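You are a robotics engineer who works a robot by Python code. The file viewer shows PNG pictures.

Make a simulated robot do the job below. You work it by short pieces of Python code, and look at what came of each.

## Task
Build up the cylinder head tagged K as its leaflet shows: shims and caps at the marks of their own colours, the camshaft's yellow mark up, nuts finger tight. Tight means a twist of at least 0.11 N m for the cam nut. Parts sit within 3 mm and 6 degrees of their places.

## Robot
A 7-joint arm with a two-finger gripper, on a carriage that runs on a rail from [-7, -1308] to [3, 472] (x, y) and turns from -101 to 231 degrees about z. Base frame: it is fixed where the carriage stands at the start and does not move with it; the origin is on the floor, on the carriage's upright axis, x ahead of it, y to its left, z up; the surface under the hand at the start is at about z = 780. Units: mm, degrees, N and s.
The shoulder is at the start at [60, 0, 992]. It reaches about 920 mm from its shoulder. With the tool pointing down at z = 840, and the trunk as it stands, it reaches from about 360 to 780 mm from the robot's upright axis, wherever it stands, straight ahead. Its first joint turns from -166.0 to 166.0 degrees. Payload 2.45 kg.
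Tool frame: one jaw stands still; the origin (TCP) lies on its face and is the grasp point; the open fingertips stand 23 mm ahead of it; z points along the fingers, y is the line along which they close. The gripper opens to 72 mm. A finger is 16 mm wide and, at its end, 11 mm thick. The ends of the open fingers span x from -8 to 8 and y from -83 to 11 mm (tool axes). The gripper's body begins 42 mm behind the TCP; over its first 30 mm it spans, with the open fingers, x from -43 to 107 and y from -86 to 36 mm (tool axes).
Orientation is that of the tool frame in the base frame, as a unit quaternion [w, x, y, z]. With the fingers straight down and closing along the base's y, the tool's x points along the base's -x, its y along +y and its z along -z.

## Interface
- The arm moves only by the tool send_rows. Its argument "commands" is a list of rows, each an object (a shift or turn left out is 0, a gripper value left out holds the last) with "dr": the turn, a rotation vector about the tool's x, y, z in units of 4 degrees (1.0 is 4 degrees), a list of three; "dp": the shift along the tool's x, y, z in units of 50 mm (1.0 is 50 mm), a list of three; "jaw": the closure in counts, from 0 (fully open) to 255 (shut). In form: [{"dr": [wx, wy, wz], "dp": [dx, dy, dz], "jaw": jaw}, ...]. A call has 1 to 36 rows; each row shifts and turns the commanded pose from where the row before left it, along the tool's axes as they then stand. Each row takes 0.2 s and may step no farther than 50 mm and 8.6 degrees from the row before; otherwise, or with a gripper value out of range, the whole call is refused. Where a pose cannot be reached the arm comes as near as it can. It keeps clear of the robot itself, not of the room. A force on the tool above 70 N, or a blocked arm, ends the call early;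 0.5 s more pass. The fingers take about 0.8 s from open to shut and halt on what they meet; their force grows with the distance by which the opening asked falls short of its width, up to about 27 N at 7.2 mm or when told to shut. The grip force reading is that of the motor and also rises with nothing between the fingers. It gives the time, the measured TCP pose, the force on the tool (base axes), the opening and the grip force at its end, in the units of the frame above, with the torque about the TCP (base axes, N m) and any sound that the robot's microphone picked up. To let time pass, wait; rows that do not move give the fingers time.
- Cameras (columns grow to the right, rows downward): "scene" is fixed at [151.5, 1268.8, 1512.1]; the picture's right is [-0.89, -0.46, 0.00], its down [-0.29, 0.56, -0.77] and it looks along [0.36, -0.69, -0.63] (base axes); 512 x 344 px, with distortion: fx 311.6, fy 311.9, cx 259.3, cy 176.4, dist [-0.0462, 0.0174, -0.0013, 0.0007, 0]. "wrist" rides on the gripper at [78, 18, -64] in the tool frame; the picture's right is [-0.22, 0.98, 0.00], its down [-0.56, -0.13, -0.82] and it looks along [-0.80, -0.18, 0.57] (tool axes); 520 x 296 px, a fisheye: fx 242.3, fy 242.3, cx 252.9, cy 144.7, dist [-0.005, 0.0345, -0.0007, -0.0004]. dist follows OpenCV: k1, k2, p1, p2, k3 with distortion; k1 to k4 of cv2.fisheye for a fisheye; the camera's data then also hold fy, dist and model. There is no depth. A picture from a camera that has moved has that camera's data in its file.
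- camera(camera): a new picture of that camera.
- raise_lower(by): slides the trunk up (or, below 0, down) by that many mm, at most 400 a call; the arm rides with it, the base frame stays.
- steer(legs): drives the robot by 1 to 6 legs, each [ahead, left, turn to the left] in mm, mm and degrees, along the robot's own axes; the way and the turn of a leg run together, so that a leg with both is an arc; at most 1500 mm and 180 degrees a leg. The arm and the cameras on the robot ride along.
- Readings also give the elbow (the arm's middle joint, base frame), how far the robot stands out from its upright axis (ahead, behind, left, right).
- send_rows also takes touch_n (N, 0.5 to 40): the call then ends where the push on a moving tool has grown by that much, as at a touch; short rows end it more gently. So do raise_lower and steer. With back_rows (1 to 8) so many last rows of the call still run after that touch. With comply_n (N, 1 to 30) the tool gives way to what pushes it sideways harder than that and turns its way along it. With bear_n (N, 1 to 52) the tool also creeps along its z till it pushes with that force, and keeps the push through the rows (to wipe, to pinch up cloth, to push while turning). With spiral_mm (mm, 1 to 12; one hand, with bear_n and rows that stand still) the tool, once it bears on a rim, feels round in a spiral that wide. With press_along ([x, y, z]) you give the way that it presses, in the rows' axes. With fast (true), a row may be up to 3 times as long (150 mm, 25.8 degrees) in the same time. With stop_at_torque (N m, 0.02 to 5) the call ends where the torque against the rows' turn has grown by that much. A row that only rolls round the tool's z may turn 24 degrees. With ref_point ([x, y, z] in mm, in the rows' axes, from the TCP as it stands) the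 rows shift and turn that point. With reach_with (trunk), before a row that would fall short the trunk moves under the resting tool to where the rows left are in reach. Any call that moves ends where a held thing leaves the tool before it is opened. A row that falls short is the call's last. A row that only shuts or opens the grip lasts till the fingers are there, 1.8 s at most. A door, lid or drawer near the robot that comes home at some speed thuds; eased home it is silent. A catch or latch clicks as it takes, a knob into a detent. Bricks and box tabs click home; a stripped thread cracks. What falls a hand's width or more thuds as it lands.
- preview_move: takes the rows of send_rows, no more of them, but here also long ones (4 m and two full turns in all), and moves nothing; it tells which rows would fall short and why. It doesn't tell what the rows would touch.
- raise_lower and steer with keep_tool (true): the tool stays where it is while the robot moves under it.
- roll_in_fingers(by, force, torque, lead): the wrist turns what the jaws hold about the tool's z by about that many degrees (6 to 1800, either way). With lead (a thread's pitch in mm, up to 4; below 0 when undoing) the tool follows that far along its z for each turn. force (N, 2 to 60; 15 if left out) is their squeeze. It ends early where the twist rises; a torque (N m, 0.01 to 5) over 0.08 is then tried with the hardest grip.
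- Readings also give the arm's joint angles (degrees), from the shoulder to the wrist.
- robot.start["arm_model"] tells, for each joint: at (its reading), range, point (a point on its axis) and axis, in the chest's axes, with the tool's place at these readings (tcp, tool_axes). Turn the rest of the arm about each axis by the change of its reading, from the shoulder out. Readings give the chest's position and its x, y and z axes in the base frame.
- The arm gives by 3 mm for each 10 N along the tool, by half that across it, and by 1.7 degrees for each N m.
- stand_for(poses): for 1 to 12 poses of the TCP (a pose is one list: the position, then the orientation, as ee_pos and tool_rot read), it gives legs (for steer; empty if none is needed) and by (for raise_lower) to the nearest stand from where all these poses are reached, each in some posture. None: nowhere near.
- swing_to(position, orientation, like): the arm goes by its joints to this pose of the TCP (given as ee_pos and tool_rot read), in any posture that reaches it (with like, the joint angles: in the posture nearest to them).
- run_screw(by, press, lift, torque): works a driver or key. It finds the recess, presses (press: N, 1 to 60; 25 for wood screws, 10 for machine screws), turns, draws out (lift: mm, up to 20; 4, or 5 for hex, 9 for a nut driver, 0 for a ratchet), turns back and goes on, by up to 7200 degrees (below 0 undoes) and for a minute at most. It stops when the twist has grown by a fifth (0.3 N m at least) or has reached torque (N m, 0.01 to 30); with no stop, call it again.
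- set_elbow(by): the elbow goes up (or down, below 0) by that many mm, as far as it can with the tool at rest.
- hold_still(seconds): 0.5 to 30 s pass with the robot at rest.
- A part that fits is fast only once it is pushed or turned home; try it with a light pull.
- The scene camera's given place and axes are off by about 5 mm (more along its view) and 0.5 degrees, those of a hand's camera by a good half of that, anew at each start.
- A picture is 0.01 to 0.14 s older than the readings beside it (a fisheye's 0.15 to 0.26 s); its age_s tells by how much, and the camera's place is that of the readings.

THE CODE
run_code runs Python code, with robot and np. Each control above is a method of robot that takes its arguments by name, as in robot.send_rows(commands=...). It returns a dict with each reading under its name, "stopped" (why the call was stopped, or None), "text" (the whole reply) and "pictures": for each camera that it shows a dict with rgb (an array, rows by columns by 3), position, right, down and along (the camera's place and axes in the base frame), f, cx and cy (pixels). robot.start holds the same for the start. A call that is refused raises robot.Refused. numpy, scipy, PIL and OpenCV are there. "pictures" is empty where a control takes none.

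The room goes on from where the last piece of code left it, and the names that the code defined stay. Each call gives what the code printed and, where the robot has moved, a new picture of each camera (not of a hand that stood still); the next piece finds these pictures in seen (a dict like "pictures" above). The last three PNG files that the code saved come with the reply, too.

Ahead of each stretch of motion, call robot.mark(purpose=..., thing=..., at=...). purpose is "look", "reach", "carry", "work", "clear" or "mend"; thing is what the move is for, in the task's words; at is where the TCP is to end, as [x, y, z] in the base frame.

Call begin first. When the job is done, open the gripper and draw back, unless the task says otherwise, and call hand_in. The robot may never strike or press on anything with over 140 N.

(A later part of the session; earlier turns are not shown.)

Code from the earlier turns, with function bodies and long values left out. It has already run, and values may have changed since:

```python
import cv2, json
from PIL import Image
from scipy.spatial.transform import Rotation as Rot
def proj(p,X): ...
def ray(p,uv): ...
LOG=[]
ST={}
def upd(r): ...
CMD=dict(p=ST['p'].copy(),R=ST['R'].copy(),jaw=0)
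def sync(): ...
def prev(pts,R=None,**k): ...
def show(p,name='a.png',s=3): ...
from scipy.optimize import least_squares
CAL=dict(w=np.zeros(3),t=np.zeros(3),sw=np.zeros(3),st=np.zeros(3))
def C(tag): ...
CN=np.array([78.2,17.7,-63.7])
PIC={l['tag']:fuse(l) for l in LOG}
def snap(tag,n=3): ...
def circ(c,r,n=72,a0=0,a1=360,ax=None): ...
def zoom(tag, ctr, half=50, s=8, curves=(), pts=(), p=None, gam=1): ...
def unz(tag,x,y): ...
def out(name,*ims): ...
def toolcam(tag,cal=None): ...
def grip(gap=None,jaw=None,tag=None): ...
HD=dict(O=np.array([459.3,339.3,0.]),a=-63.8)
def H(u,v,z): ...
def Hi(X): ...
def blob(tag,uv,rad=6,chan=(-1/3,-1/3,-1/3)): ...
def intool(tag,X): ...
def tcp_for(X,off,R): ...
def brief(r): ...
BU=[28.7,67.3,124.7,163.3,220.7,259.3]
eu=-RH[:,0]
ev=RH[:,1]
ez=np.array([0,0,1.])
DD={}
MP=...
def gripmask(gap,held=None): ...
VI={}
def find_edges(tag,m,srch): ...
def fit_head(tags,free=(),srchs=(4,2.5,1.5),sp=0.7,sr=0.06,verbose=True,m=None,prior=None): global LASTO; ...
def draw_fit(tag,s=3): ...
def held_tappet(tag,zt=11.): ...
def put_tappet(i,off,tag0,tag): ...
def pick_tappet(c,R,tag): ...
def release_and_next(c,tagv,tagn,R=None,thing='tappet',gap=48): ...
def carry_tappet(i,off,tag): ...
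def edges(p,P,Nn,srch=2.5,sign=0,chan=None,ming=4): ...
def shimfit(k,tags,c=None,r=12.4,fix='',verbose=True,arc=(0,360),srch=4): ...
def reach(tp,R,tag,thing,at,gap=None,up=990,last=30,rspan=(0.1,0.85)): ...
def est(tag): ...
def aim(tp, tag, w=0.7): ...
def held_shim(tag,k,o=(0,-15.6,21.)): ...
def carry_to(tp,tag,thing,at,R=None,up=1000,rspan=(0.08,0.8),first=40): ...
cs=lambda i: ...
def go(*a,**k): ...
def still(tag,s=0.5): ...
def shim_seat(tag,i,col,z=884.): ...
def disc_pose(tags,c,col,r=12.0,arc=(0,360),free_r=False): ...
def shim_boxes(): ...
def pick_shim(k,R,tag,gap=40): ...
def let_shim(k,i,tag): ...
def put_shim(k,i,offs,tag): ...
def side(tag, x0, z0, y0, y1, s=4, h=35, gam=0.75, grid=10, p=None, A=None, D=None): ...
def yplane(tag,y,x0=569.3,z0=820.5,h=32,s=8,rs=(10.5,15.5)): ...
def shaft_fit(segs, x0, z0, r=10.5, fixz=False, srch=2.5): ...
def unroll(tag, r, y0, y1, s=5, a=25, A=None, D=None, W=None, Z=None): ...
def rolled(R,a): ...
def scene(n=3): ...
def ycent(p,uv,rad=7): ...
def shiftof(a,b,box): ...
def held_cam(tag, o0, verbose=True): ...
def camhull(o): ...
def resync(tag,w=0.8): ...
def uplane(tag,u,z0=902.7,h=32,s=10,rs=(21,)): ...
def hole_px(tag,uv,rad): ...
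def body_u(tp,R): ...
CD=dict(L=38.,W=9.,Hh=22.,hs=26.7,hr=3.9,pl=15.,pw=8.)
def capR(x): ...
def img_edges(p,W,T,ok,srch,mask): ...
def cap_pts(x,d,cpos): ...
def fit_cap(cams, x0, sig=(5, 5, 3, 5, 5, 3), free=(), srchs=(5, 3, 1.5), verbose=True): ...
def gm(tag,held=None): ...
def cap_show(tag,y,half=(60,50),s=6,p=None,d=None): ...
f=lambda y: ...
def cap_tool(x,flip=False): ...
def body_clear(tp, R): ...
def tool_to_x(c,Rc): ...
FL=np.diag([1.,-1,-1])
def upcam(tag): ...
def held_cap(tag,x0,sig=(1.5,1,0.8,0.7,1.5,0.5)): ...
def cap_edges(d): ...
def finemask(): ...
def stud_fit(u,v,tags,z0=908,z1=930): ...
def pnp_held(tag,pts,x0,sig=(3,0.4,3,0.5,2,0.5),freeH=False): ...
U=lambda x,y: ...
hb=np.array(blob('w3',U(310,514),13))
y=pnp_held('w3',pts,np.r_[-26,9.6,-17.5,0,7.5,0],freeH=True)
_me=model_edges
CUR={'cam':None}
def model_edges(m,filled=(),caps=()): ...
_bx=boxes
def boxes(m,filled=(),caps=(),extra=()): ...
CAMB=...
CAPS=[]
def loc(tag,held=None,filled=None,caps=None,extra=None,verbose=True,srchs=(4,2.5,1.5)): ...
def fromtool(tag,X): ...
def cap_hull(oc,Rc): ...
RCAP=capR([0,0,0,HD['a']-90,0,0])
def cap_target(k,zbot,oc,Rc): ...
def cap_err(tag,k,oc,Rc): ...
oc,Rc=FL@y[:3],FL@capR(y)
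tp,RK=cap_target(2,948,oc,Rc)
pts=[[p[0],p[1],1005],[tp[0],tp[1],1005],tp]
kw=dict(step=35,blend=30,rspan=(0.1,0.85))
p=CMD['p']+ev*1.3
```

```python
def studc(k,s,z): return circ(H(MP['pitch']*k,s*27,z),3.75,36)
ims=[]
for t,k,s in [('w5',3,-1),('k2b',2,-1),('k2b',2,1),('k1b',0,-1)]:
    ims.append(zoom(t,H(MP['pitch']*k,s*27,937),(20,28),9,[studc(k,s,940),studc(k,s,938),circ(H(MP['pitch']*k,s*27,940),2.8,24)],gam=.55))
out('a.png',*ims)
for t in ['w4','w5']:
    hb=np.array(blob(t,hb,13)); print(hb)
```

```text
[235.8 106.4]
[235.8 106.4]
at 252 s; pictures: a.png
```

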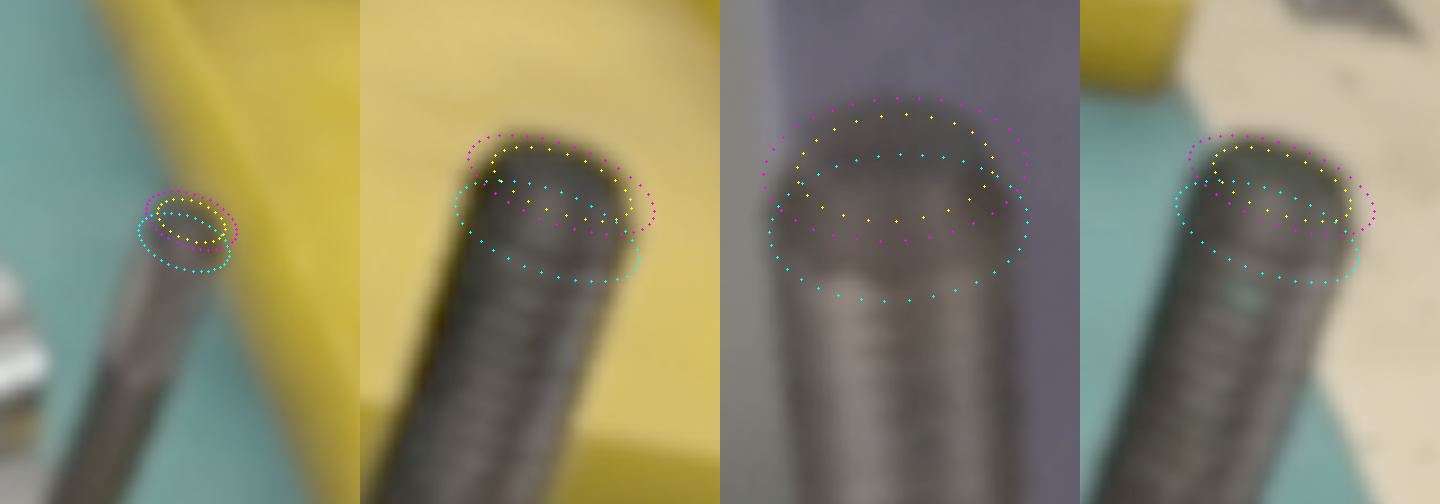

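```python
def bear(n,rows=3,spiral=None,**kw):
    pa=(CMD['R'].T@np.array([0,0,-1.])).tolist()
    a=dict(bear_n=n,press_along=pa,**kw)
    if spiral: a['spiral_mm']=spiral
    r=robot.send_rows(commands=[dict(dp=[0,0,0])]*rows,**a); upd(r); brief(r); return r
robot.mark(purpose='work',thing='white cap',at=(CMD['p']-[0,0,36.5]).tolist())
r=bear(8,spiral=2)
still('w6'); loc('w6',cap_hull(oc,Rc)); cap_err('w6',2,oc,Rc); print(np.array(blob('w6',hb,13)))
show(PIC['w6'])
```

```text
t 268.4 pos [516.2, 156.2, 942.2] H [181.5 -28.2 942.2] err [ -1.6   0.5 -36.4] rerr [-0.38, -1.37, -0.11] F [1.1, 0.7, 1.2] T [-0.01, -0.01, -0.03] gap 17.7 gf 27.5
   > mean force: [0.61, 0.05, 5.77]
   > the tool went since the first touch: [-1.7, -0.3, -0.3]
   > stopped in row 3: it sank and bears again, or is held from two sides; the commanded pose is now the measured one
t 268.9 pos [516.1, 156.3, 942.2] H [181.4 -28.3 942.2] err [ -1.7   0.6 -36.4] rerr [-0.41, -1.26, -0.1] F [1.2, 0.0, -0.4] T [0.0, -0.01, 0.01] gap 17.7 gf 27.4
   > mean force: [0.95, -0.36, 0.22]
w6 n 197 med 0.28 d [-1.97, -0.3, -0.52, -0.01, 0.04, -0.05] sd [0.16, 0.19, 0.17] tcp [181.2 -30.8 941.3]
holes off (near, far) [ -0.4  -1.5 903.4] [ -0.3  -1.5 904.2]
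[235.1 111.1]
at 269 s; pictures: scene, wrist, a.png
```

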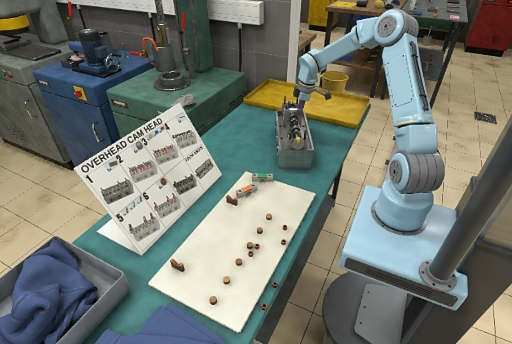

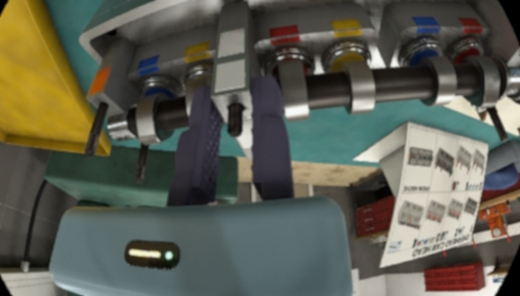

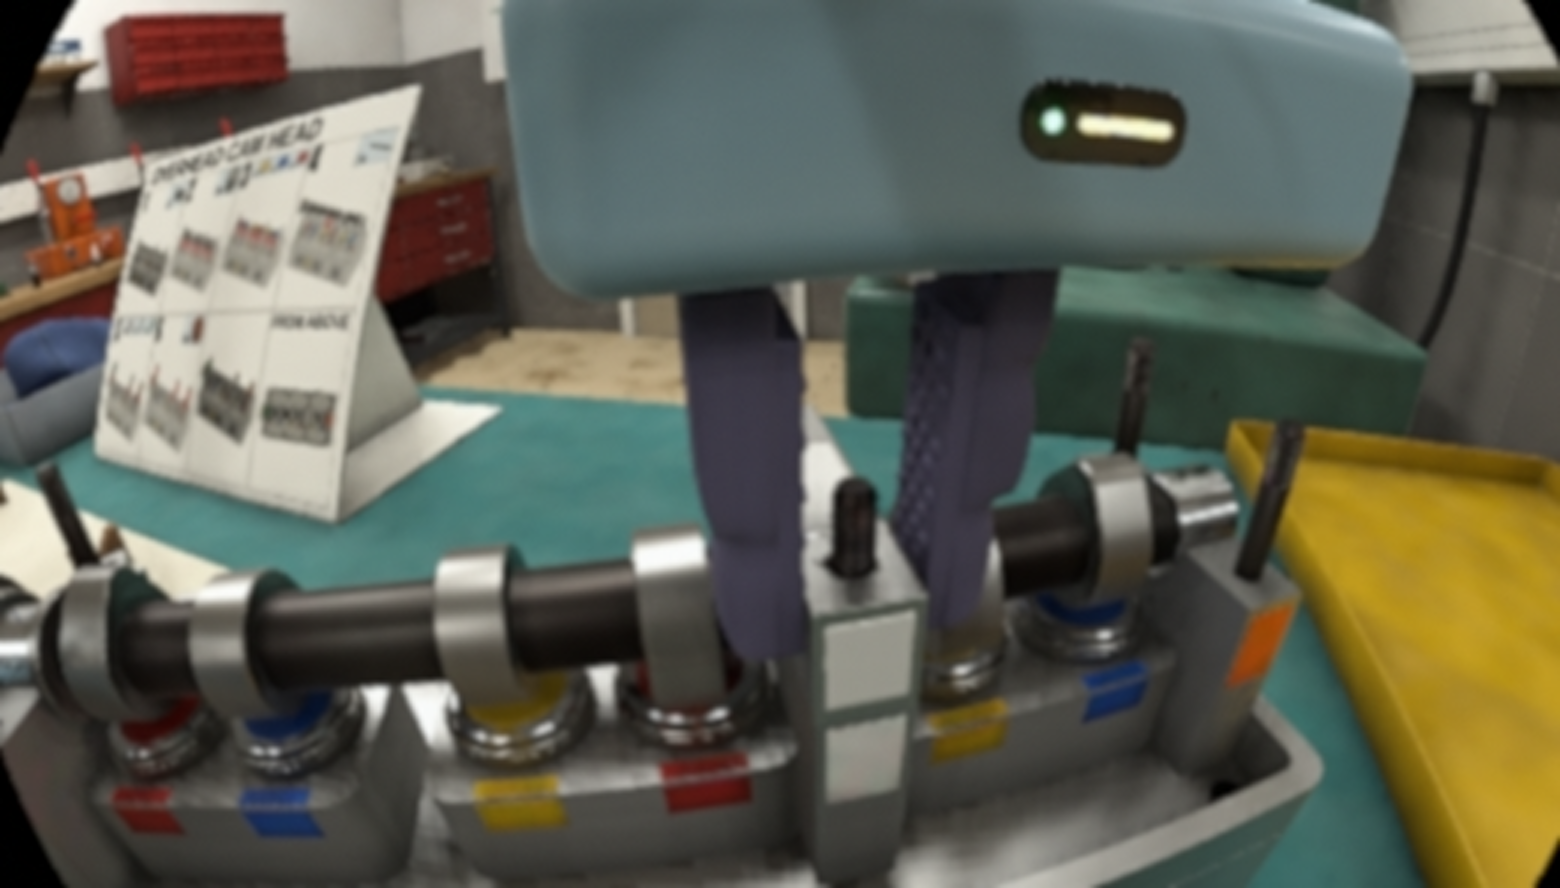

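```python
sync(); CAPS.append(2)
O=fit_cap([(C('w2'),gm('w2')),(C('w1'),gm('w1')),(C('s0a'),gm('s0a'))],[548.5,560,811,60.2,0,0],sig=(5,5,1.5,5,.3,.3))
G=fit_cap([(C('w2'),gm('w2')),(C('w1'),gm('w1')),(C('w3'),gm('w3'))],[532,474,811,24.8,0,0],sig=(5,5,1.5,5,.3,.3))
def reach_cap(X,name,tag):
    # X: heading of the cap's axis that points away from the camera
    x=X.copy(); x[3]+=180; x[4]=x[5]=0; R=cap_tool(x); g=X[:3]+R[:,0]*25
    tp=tcp_for(g,(0,-13,14.5),R); p=CMD['p']
    robot.mark(purpose='clear',thing='cap',at=(p+[0,0,50]).tolist())
    grip(gap=27); p=p+CMD['R'][:,1]*2
    go([p+[0,0,3],p+[0,0,22]],None,step=12,blend=2,bias=0)
    robot.mark(purpose='reach',thing=name,at=tp.tolist())
    pts=[[p[0],p[1],990],[tp[0],tp[1]-30,990],tp+[0,0,75],tp+[0,0,35]]
    go(pts,R,tag=tag,step=42,blend=40,rspan=(0.08,0.8),gap=31)
    y=fit_cap([(C(tag),gm(tag))],x,sig=(3,3,0.8,3,.3,.3),srchs=(5,3,1.5)); out('a.png',cap_show(tag,y,(60,70))); return y
yO=reach_cap(O,'orange cap','o1')
```

```text
cap [548.67, 561.71, 810.76, 62.01, -0.11, -0.01] sd [0.17, 0.1, 0.13, 0.35, 0.23, 0.26] n 230 med 0.42
cap [530.99, 474.03, 812.02, 24.5, -0.39, -0.08] sd [0.16, 0.08, 0.14, 0.14, 0.13, 0.22] n 373 med 0.28
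t 269.5 pos [516.1, 156.3, 942.3] H [181.4 -28.3 942.3] err [0.  0.  0.1] rerr [0.0, 0.0, 0.0] F [-0.3, -0.7, -0.1] T [0.01, 0.0, -0.01] gap 26.4 gf 0.1
   > mean force: [0.16, -0.28, 0.32]
t 270.4 pos [515.9, 158.0, 964.9] H [179.8 -27.7 964.9] err [ 0.7 -0.1  0.7] rerr [0.03, -0.11, -0.0] F [0.1, 0.2, 0.5] T [-0.01, 0.03, 0.0] gap 26.4 gf 0.1
t 274.0 pos [522.0, 543.8, 859.3] H [-162.3  150.9  859.3] err [-3.5 -1.9 -1. ] rerr [0.06, -0.1, 0.25] F [-0.3, 0.5, 0.7] T [0.03, -0.02, 0.0] gap 30.3 gf 0.0
   > mean force: [0.04, 0.19, -0.16]
cap [549.31, 562.88, 811.15, 241.37, 0.11, -0.07] sd [0.33, 0.26, 0.51, 0.24, 0.26, 0.28] n 72 med 0.35
at 274 s; pictures: scene, wrist, a.png
```

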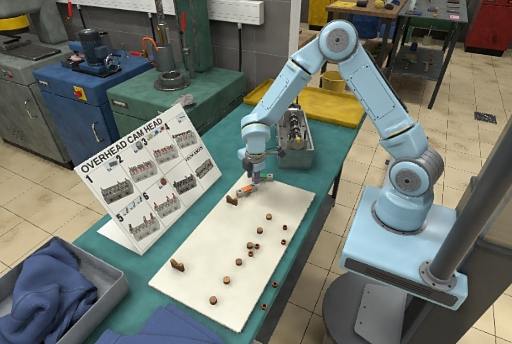

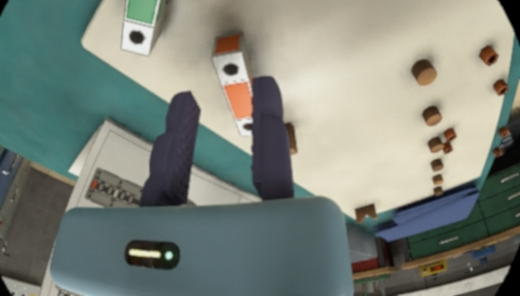

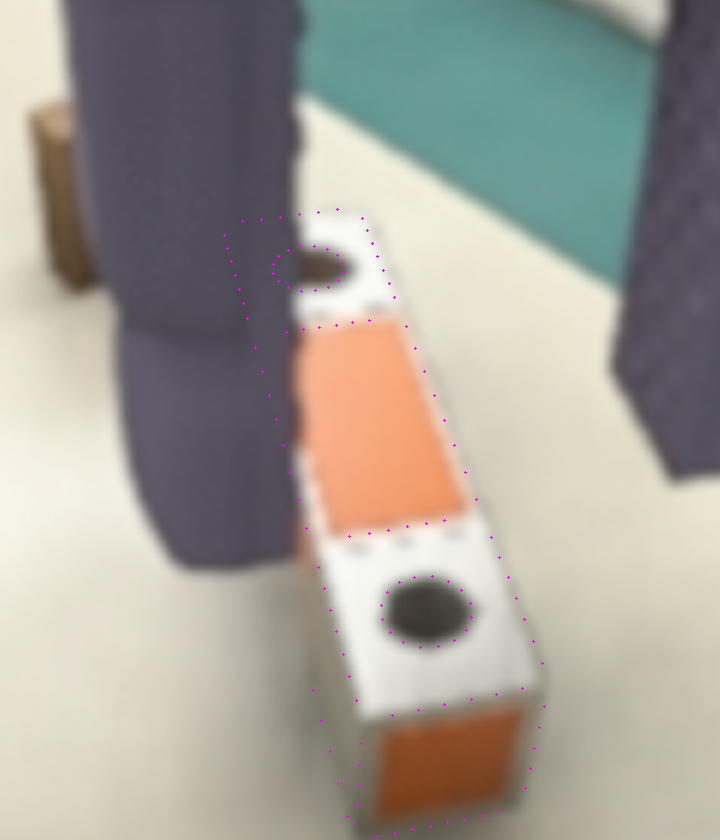

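```python
def grab_cap(y,tag0,tag):
    x=y.copy(); x[4]=x[5]=0; R=cap_tool(x); g=y[:3]+R[:,0]*25
    tp=tcp_for(g,(0,-11.3,14.5),R); resync(tag0,0.7)
    go([tp+[0,0,16]+R[:,1]*2,tp],R,step=12,blend=8,rspan=(0,0.5),gap=27)
    grip(jaw=255,tag=tag); assert 16.5<ST['r']['finger_gap']<19
    return intool(tag,[*g[:2],y[2]])[2]
def held_cap2(tag,zt):
    # the near hole's centre, on the plane 9.7 mm from the fixed finger and near the height it was gripped at
    p=toolcam(tag); uv=proj(p,[2,-9.7,zt]); uv=blob(tag,uv,16); uv=blob(tag,uv,14); d=ray(p,uv); c=p['position']
    Pz=c+d*(zt-c[2])/d[2]; Py=c+d*(-9.7-c[1])/d[1]; print('hole by height',Pz.round(2).tolist(),'by side',Py.round(2).tolist())
    return Pz,Py
print('white:'); held_cap2('w3',14.6)
zt=grab_cap(yO,'o1','o2'); Pz,Py=held_cap2('o2',zt)
out('a.png',zoom('o2',(230,115),(50,65),7,gam=.8))
```

```text
white:
hole by height [0.5, -9.28, 14.6] by side [-0.78, -9.7, 15.9]
t 275.6 pos [528.0, 547.2, 826.6] H [-162.6  157.8  826.6] err [0.6 0.8 0.9] rerr [0.22, -0.14, 0.23] F [-0.1, 0.3, -0.1] T [0.0, 0.0, -0.01] gap 26.5 gf 0.1
t 276.4 pos [528.0, 547.3, 826.5] H [-162.7  157.8  826.5] err [0.4 0.6 0.5] rerr [0.22, -0.14, 0.23] F [1.0, -0.3, -1.3] T [0.02, -0.01, -0.02] gap 17.6 gf 27.3
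   > mean force: [0.23, -0.22, -0.19]
hole by height [1.91, -9.83, 15.34] by side [2.3, -9.7, 14.94]
at 276 s; pictures: scene, wrist, a.png
```

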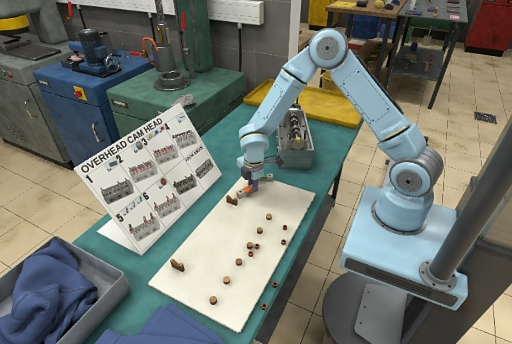

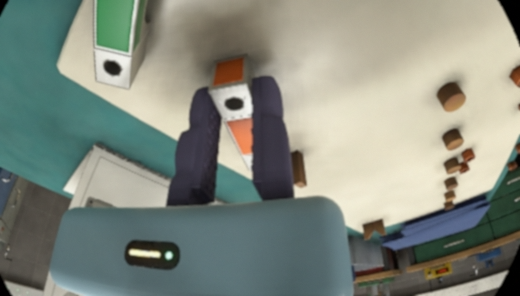

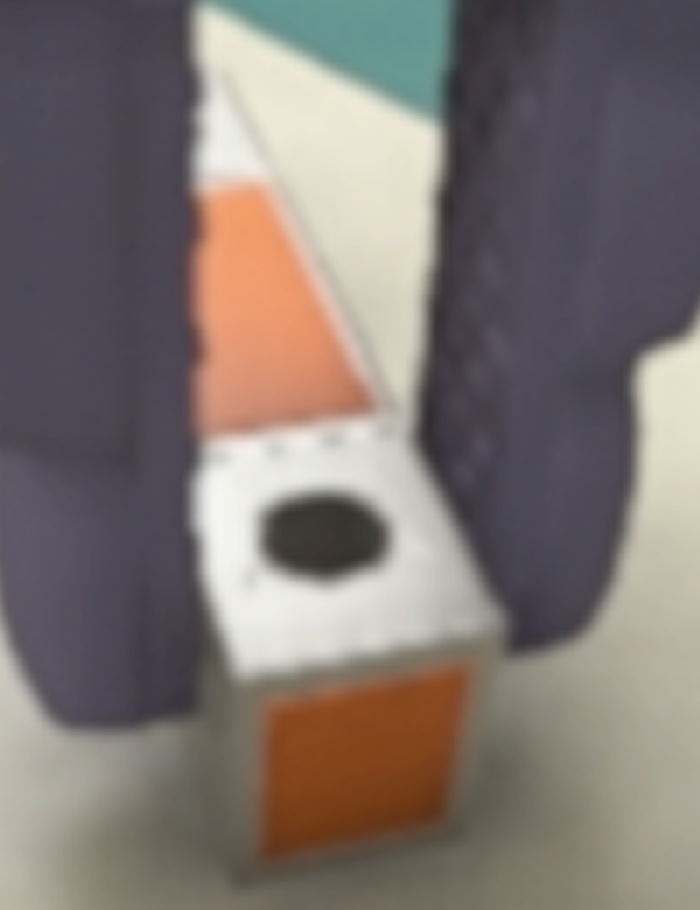

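```python
def place_cap_over(k,oc,Rc,name,tag):
    tp,RK=cap_target(k,947,oc,Rc); p=CMD['p']
    robot.mark(purpose='carry',thing=name,at=(tp-[0,0,44.5]).tolist())
    d=tp-p; d[2]=0; d/=np.linalg.norm(d); free=max(0,-Hi(p)[0]-130)
    pts=[p+[0,0,40],np.array([p[0],p[1],1003])+d*free*0.7,[tp[0],tp[1],1003],tp]; kw=dict(step=42,blend=30,rspan=(0.1,0.85))
    prev(pts,RK,**kw); go(pts,RK,tag=tag,**kw)
    loc(tag,cap_hull(oc,Rc)); return cap_err(tag,k,oc,Rc),RK
oc=0.75*Py+0.25*Pz-[27,0,0]; Rc=FL.copy()
o,RK=place_cap_over(3,oc,Rc,'orange cap','o3'); held_cap2('o3',zt)
Image.fromarray(draw_fit('o3')).save('a.png')
```

```text
every row is in reach
t 280.9 pos [563.3, 70.9, 987.3] H [278.9 -24.4 987.3] err [ 0.7 -0.7  1.8] rerr [0.14, -0.09, 0.15] F [-0.3, 0.8, -0.6] T [-0.01, 0.0, 0.0] gap 17.6 gf 26.4
   > mean force: [0.27, -0.25, -0.6]
o3 n 120 med 0.30 d [-1.56, 0.27, -1.39, 0.05, 0.01, 0.01] sd [0.27, 0.22, 0.28] tcp [278.5 -25.8 985.6]
holes off (near, far) [  0.4  -0.9 947. ] [  0.4  -0.9 947.1]
hole by height [2.56, -9.22, 15.34] by side [1.12, -9.7, 16.86]
at 281 s; pictures: scene, wrist, a.png
```

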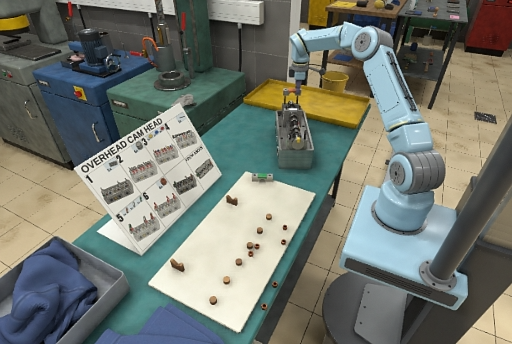

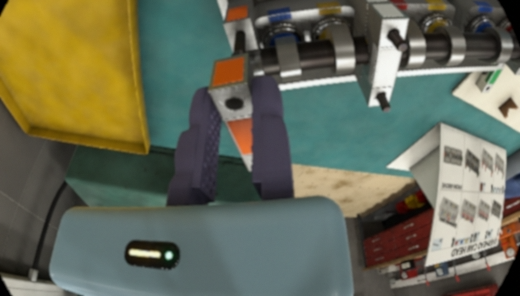

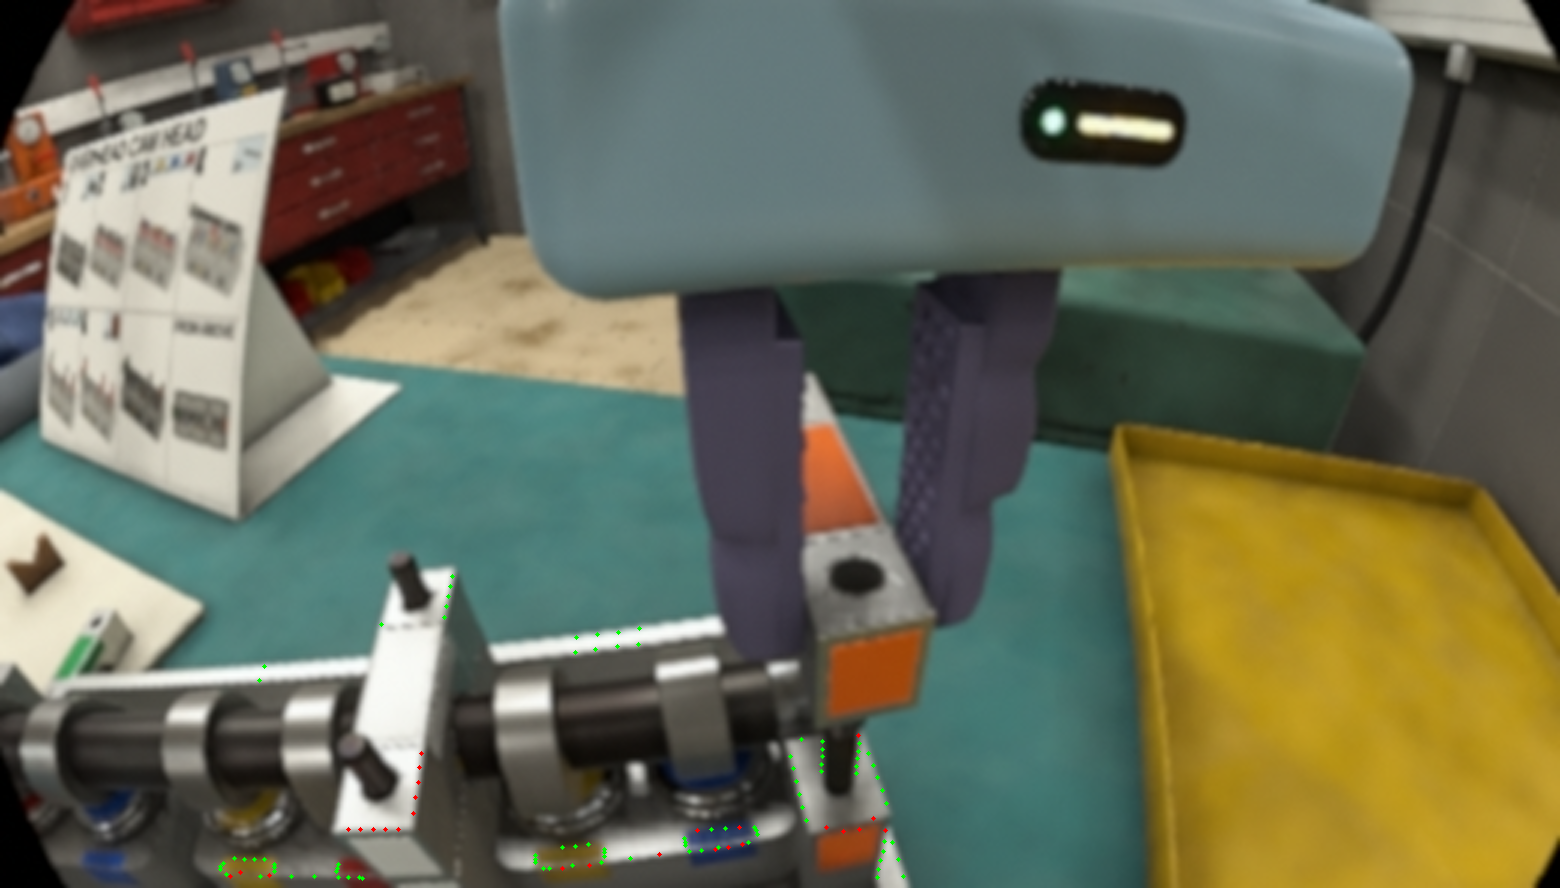

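```python
import inspect
print(CMD, ST.get('ee_pos') if isinstance(ST,dict) else ST)
show(PIC['o3'],'o3.png')
```

```text
{'p': array([562.8,  71.3, 986.2]), 'R': array([[-0.9, -0.4, -0. ],
       [-0.4,  0.9, -0. ],
       [-0. ,  0. , -1. ]]), 'jaw': 255} None
at 281 s; pictures: o3.png
```

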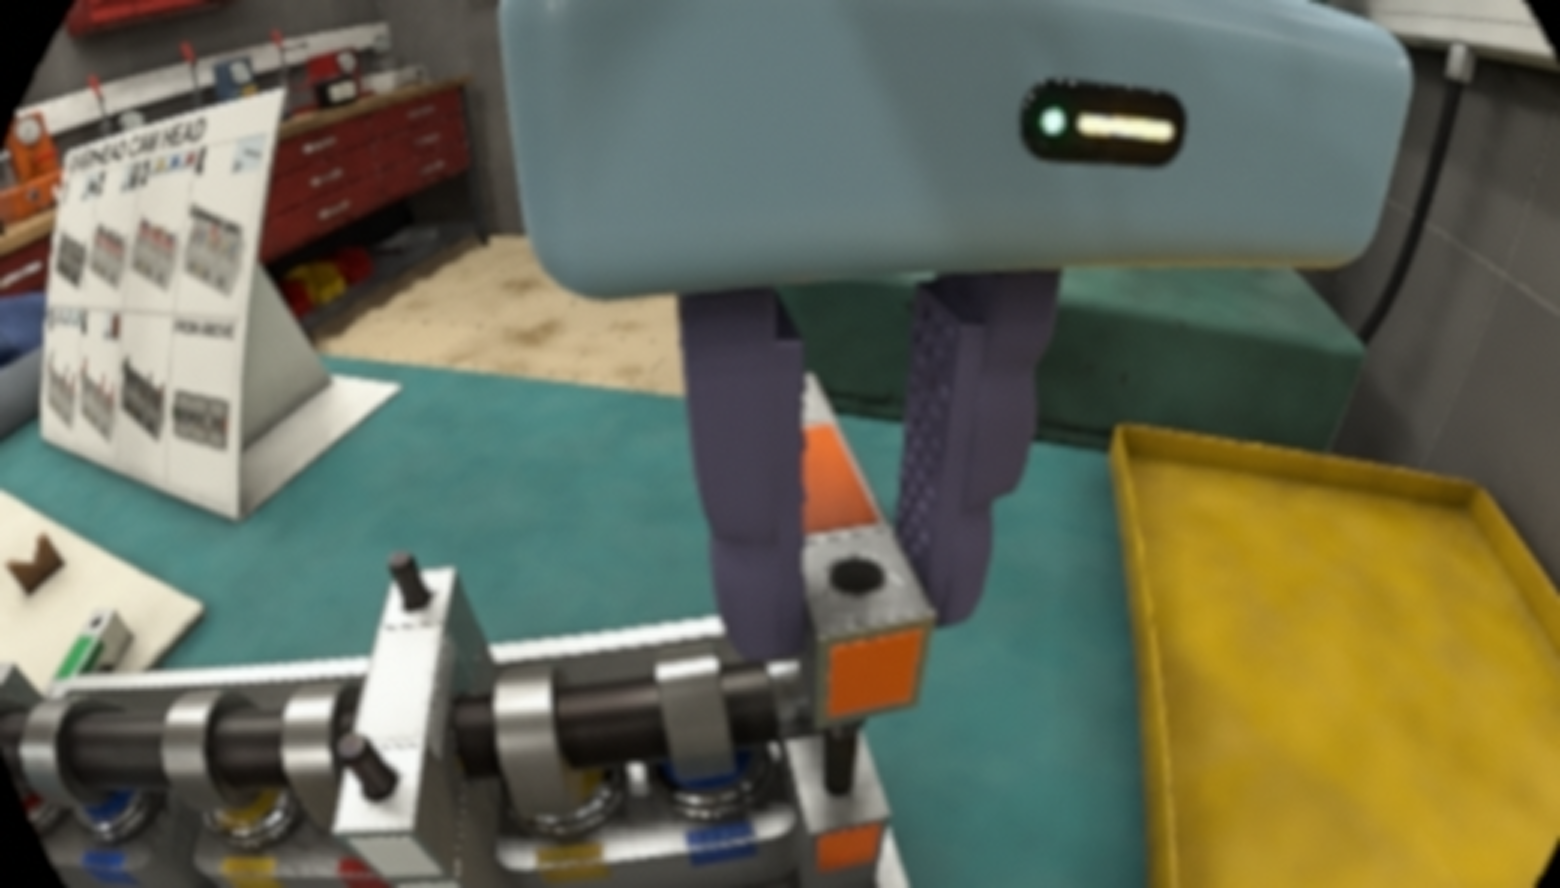

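```python
p=CMD['p']+0.35*ev-0.3*eu
robot.mark(purpose='carry',thing='orange cap',at=(p-[0,0,45]).tolist())
r=go([p-[0,0,4],p-[0,0,47]],None,step=6,blend=2,touch_n=3.5,bias=0)
print(ST['p'],r['stopped'])
```

```text
t 283.9 pos [563.4, 71.2, 943.1] H [278.6 -24.2 943.1] err [ 0.4 -0.6 -0. ] rerr [0.03, -0.11, 0.15] F [-0.2, -0.4, 0.1] T [0.0, 0.01, -0.01] gap 17.6 gf 27.5
   > stopped in row 11: the force on the tool changed by as much as was asked; the commanded pose now lies on the row's line, as far along as the tool got
[563.4  71.2 943.1] stopped in row 11: the force on the tool changed by as much as was asked; the commanded pose now lies on the row's line, as far along as the tool got
at 284 s; pictures: scene, wrist
```

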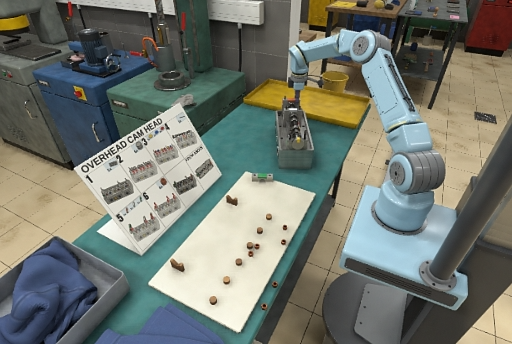

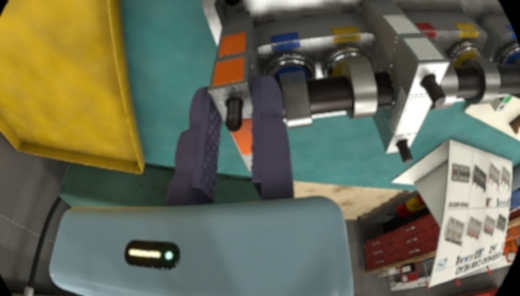

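```python
robot.mark(purpose='work',thing='orange cap',at=(ST['p']-[0,0,1]).tolist())
r=bear(8,rows=4); sync(); snap('o4')
show(PIC['o4'],'o4.png')
loc('o4',cap_hull(oc,Rc)); cap_err('o4',3,oc,Rc)
```

```text
t 284.9 pos [563.4, 71.3, 943.0] H [278.6 -24.2 943. ] err [ 0.4 -0.5 -0.1] rerr [-0.09, -0.14, 0.15] F [0.8, -0.8, 8.1] T [0.0, 0.03, 0.02] gap 17.6 gf 26.8
   > mean force: [0.05, -0.1, 6.18]
o4 n 95 med 0.31 d [-1.1, -0.14, -2.07, 0.01, 0.03, -0.01] sd [0.23, 0.21, 0.21] tcp [278.  -24.8 941. ]
holes off (near, far) [  0.1   0.  902.4] [  0.1   0.  902.5]
at 285 s; pictures: scene, wrist, o4.png
```

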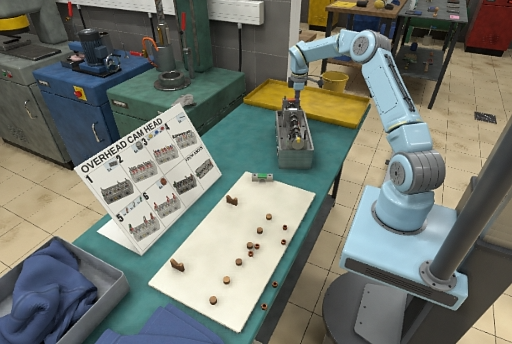

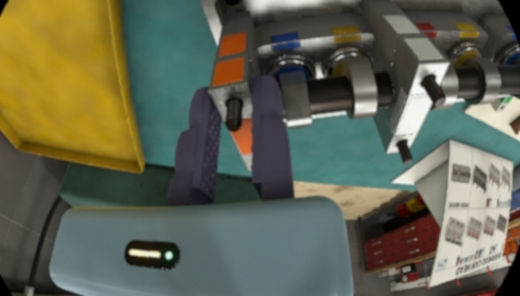

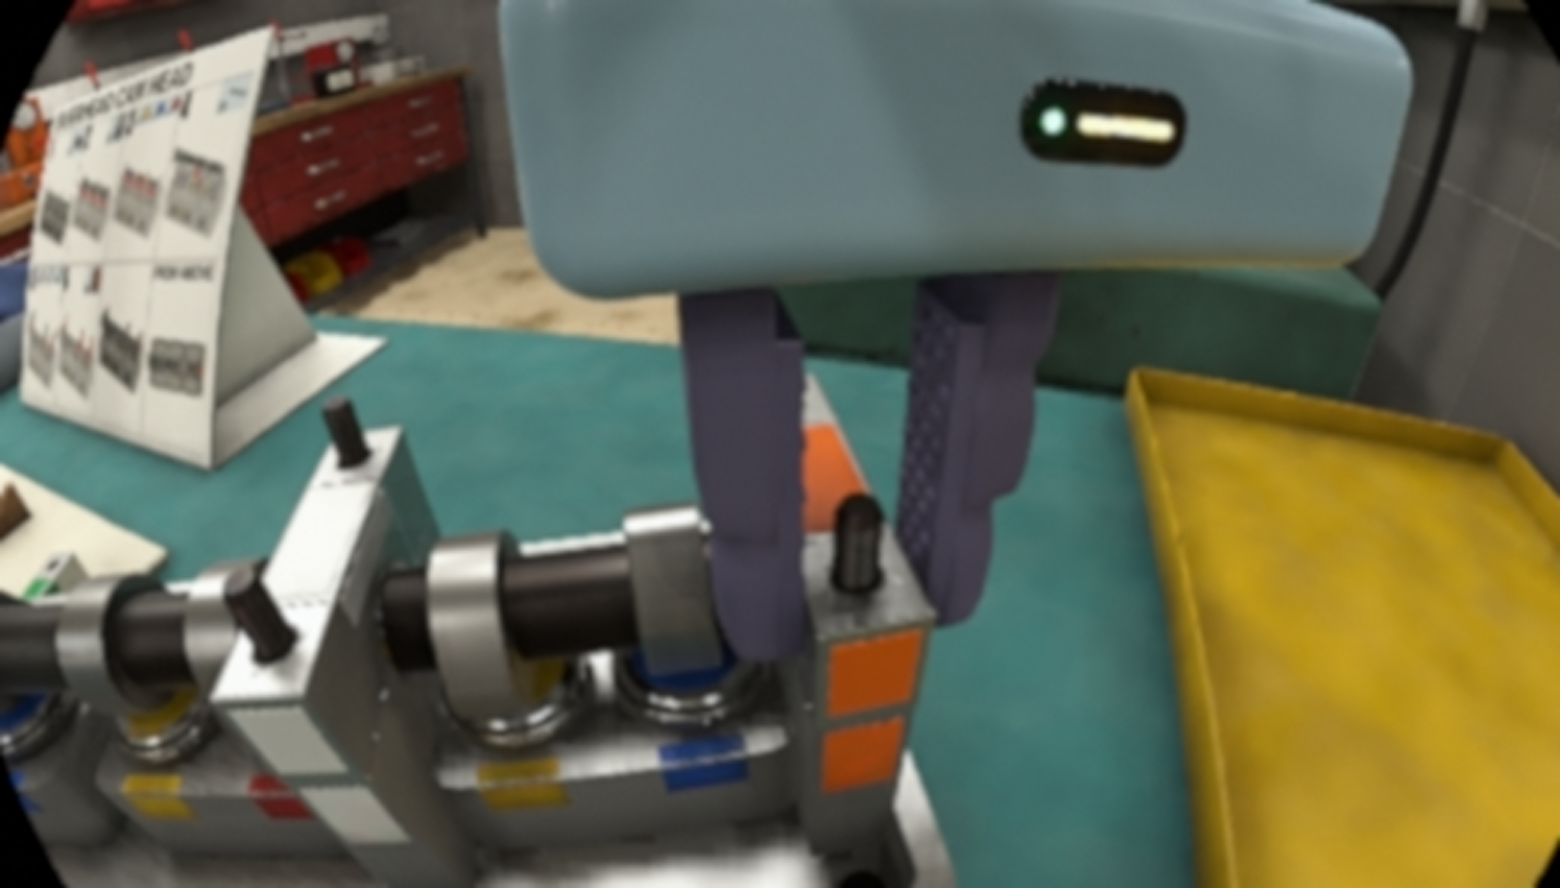

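```python
CAPS.append(3); print(G)
yG=reach_cap(G,'green cap','gr1'); print(yG)
```

```text
[531.  474.  812.   24.5  -0.4  -0.1]
t 285.9 pos [563.4, 71.3, 943.0] H [278.6 -24.2 943. ] err [0. 0. 0.] rerr [0.22, 0.05, -0.11] F [0.0, 1.0, 0.2] T [0.01, -0.03, 0.0] gap 26.9 gf 0.0
   > mean force: [0.16, 0.31, 0.0]
t 286.7 pos [562.1, 73.4, 960.1] H [276.1 -24.4 960.1] err [-0.4  0.3 -4.9] rerr [0.22, 0.05, -0.11] F [-0.2, 0.1, -0.7] T [-0.01, 0.03, 0.0] gap 26.9 gf 0.1
t 290.6 pos [502.4, 475.9, 857.0] H [-110.4  102.9  857. ] err [-0.5  0.4 -4.5] rerr [0.14, -0.09, 0.21] F [0.3, -0.3, -0.3] T [-0.01, -0.02, 0.01] gap 30.8 gf 0.1
   > mean force: [0.17, -0.1, 0.21]
cap [532.37, 475.61, 811.52, 206.94, 0.05, -0.07] sd [0.42, 0.17, 0.52, 0.36, 0.27, 0.28] n 71 med 0.64
[532.4 475.6 811.5 206.9   0.   -0.1]
at 291 s; pictures: scene, wrist, a.png
```

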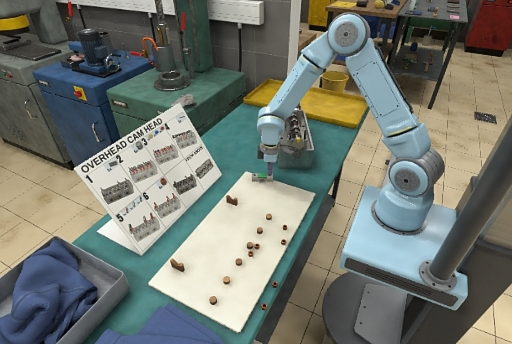

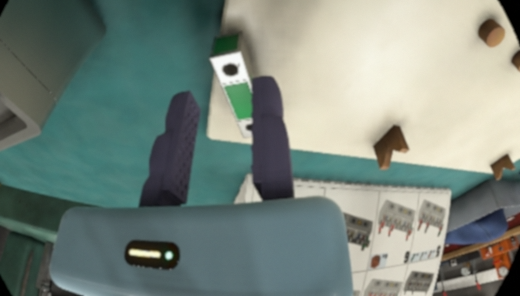

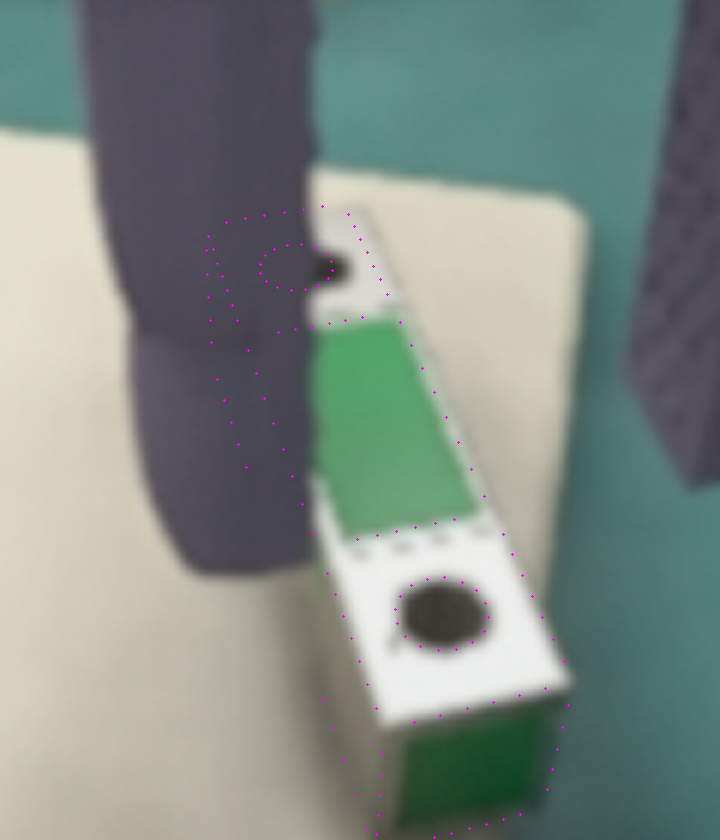

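```python
p=C('gr1')
x0=yG.copy(); x0[3]=203.8; x0[:2]=[532.9,474.3]
yG2=fit_cap([(C('gr1'),gm('gr1'))],x0,sig=(3,3,0.8,3,.3,.3),srchs=(3,2,1.5,1.2)); out('a.png',cap_show('gr1',yG2,(60,70)))
```

```text
cap [532.99, 475.08, 811.2, 206.07, 0.11, -0.11] sd [0.4, 0.13, 0.51, 0.26, 0.26, 0.28] n 64 med 0.42
at 291 s; pictures: a.png
```

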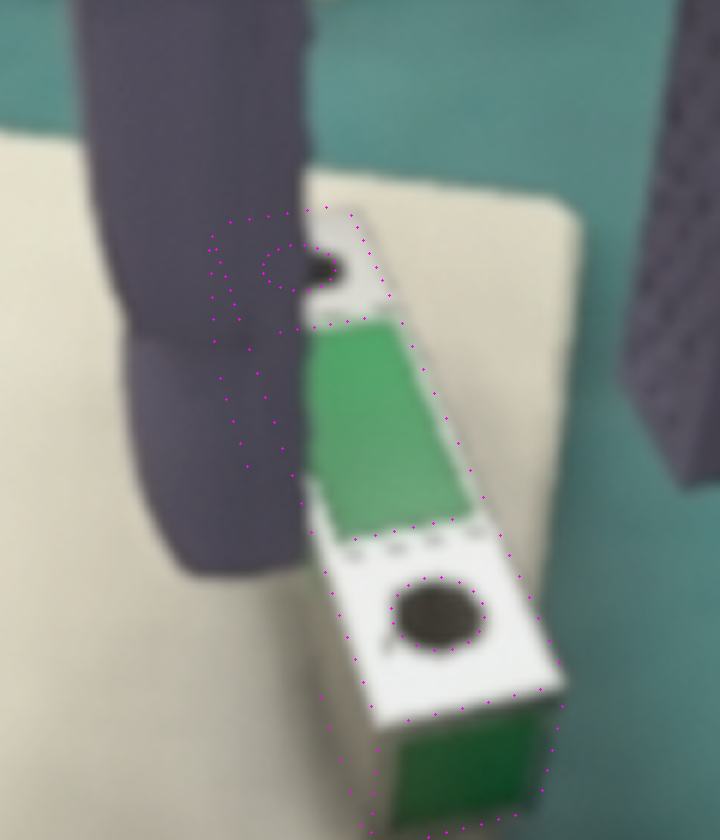

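```python
yG2[3]=205.7
zt=grab_cap(yG2,'gr1','gr2'); still('gr3')
Pz,Py=held_cap2('gr3',zt); show(PIC['gr3'],'a.png')
```

```text
t 292.2 pos [505.6, 475.3, 825.3] H [-108.4  105.5  825.3] err [ 0.   0.9 -0.4] rerr [0.06, 0.25, -0.16] F [0.3, -0.3, 0.3] T [-0.02, -0.01, 0.0] gap 26.7 gf 0.0
t 292.9 pos [505.7, 475.3, 825.2] H [-108.4  105.6  825.2] err [ 0.1  0.6 -0.4] rerr [0.06, 0.25, -0.16] F [-0.4, -0.3, 0.4] T [0.01, 0.01, -0.01] gap 17.6 gf 26.9
   > mean force: [-0.06, -0.01, -0.01]
t 293.4 pos [505.7, 475.3, 825.2] H [-108.4  105.6  825.2] err [ 0.1  0.6 -0.4] rerr [-0.03, 0.11, -0.16] F [0.2, 0.3, 0.1] T [-0.03, -0.05, 0.01] gap 17.6 gf 26.7
   > mean force: [0.09, -0.4, -0.21]
hole by height [3.45, -10.0, 14.58] by side [4.31, -9.7, 13.68]
at 293 s; pictures: scene, wrist, a.png
```

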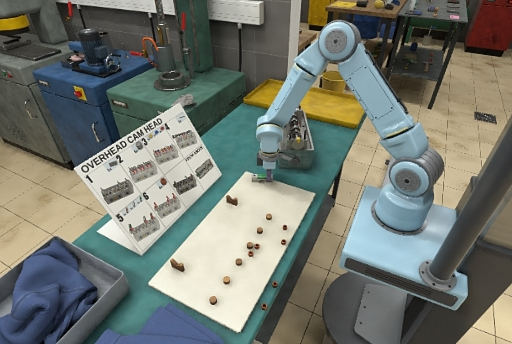

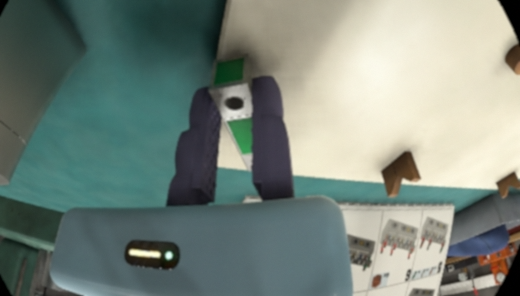

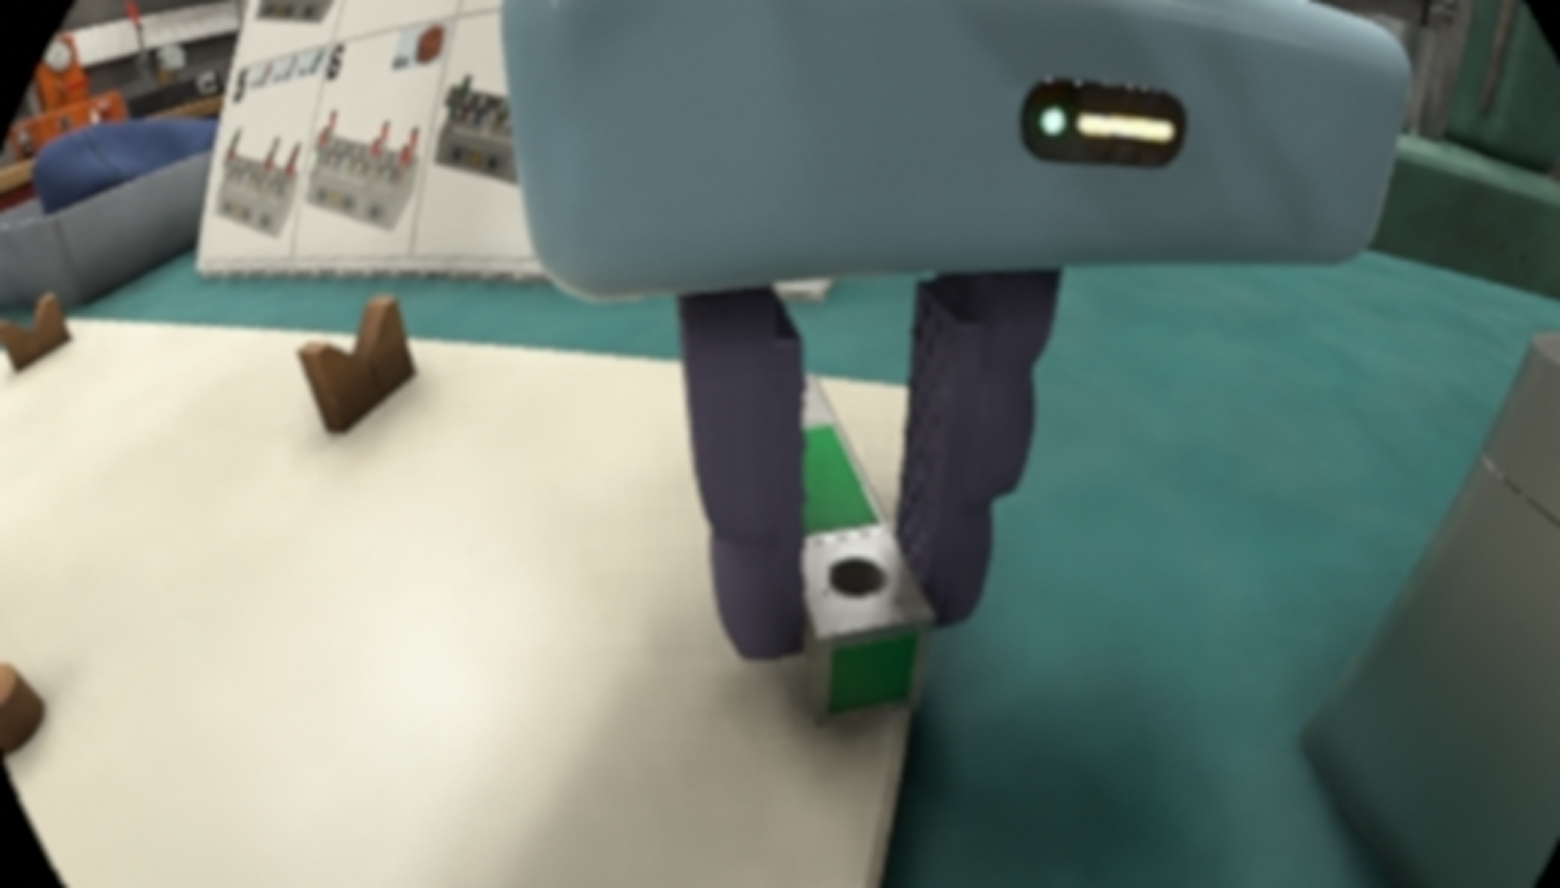

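```python
print(oc,Rc)
for t in ['o2','o3','gr3']:
    try: held_cap2(t,15)
    except Exception as e: print(t,e)
def crop(t,x,y,w=45,s=10):
    im=PIC[t]['rgb'][::-1,::-1]
    return cv2.resize(np.ascontiguousarray(im[y-w:y+w,x-w:x+w]),None,fx=s,fy=s,interpolation=cv2.INTER_CUBIC)
from PIL import Image
Image.fromarray(np.hstack([crop('o3',286,200,s=8),crop('gr3',286,200,s=8)])).save('a.png')
```

```text
[-24.8  -9.7  15. ] [[ 1.  0.  0.]
 [ 0. -1.  0.]
 [ 0.  0. -1.]]
hole by height [2.24, -9.72, 15.0] by side [2.3, -9.7, 14.94]
hole by height [2.89, -9.11, 15.0] by side [1.12, -9.7, 16.86]
hole by height [3.05, -10.14, 15.0] by side [4.31, -9.7, 13.68]
at 293 s; pictures: a.png
```

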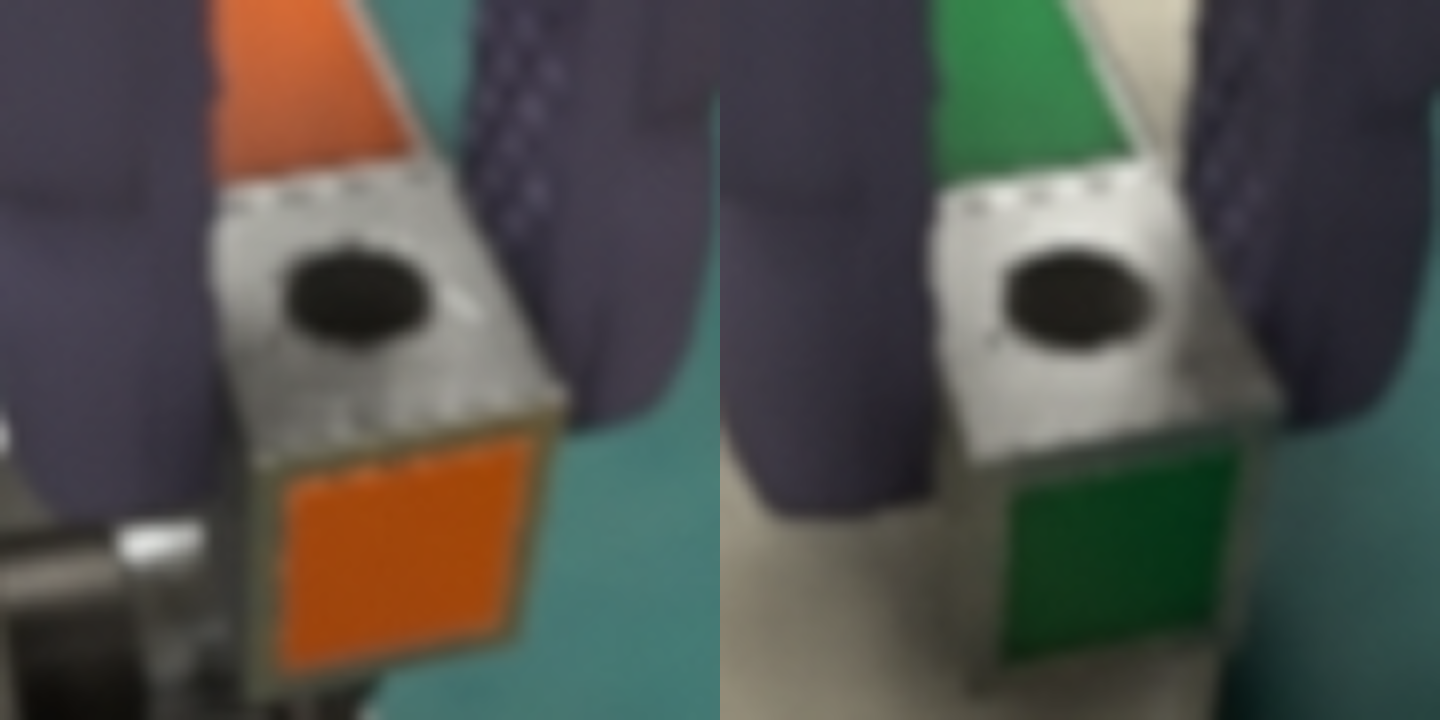

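```python
oc=np.array([-24.6,-9.7,14.9]); Rc=FL
o,RK=place_cap_over(0,oc,Rc,'green cap','gr4'); show(PIC['gr4'],'a.png'); held_cap2('gr4',15)
```

```text
every row is in reach
t 296.5 pos [434.4, 329.8, 985.3] H [-10.3 -23.4 985.3] err [ 0.8  1.1 -0.1] rerr [-0.14, 0.09, -0.18] F [-0.2, -0.2, -0.1] T [-0.01, 0.03, 0.0] gap 17.6 gf 26.9
   > mean force: [0.38, -0.02, -0.8]
gr4 n 206 med 0.24 d [-1.47, -0.19, -0.8, 0.07, 0.02, -0.07] sd [0.25, 0.24, 0.33] tcp [-10.2 -24.5 984.5]
holes off (near, far) [ -0.5  -0.1 946.1] [ -0.2  -0.1 946. ]
hole by height [2.55, -9.43, 15.0] by side [1.75, -9.7, 15.83]
at 297 s; pictures: scene, wrist, a.png
```

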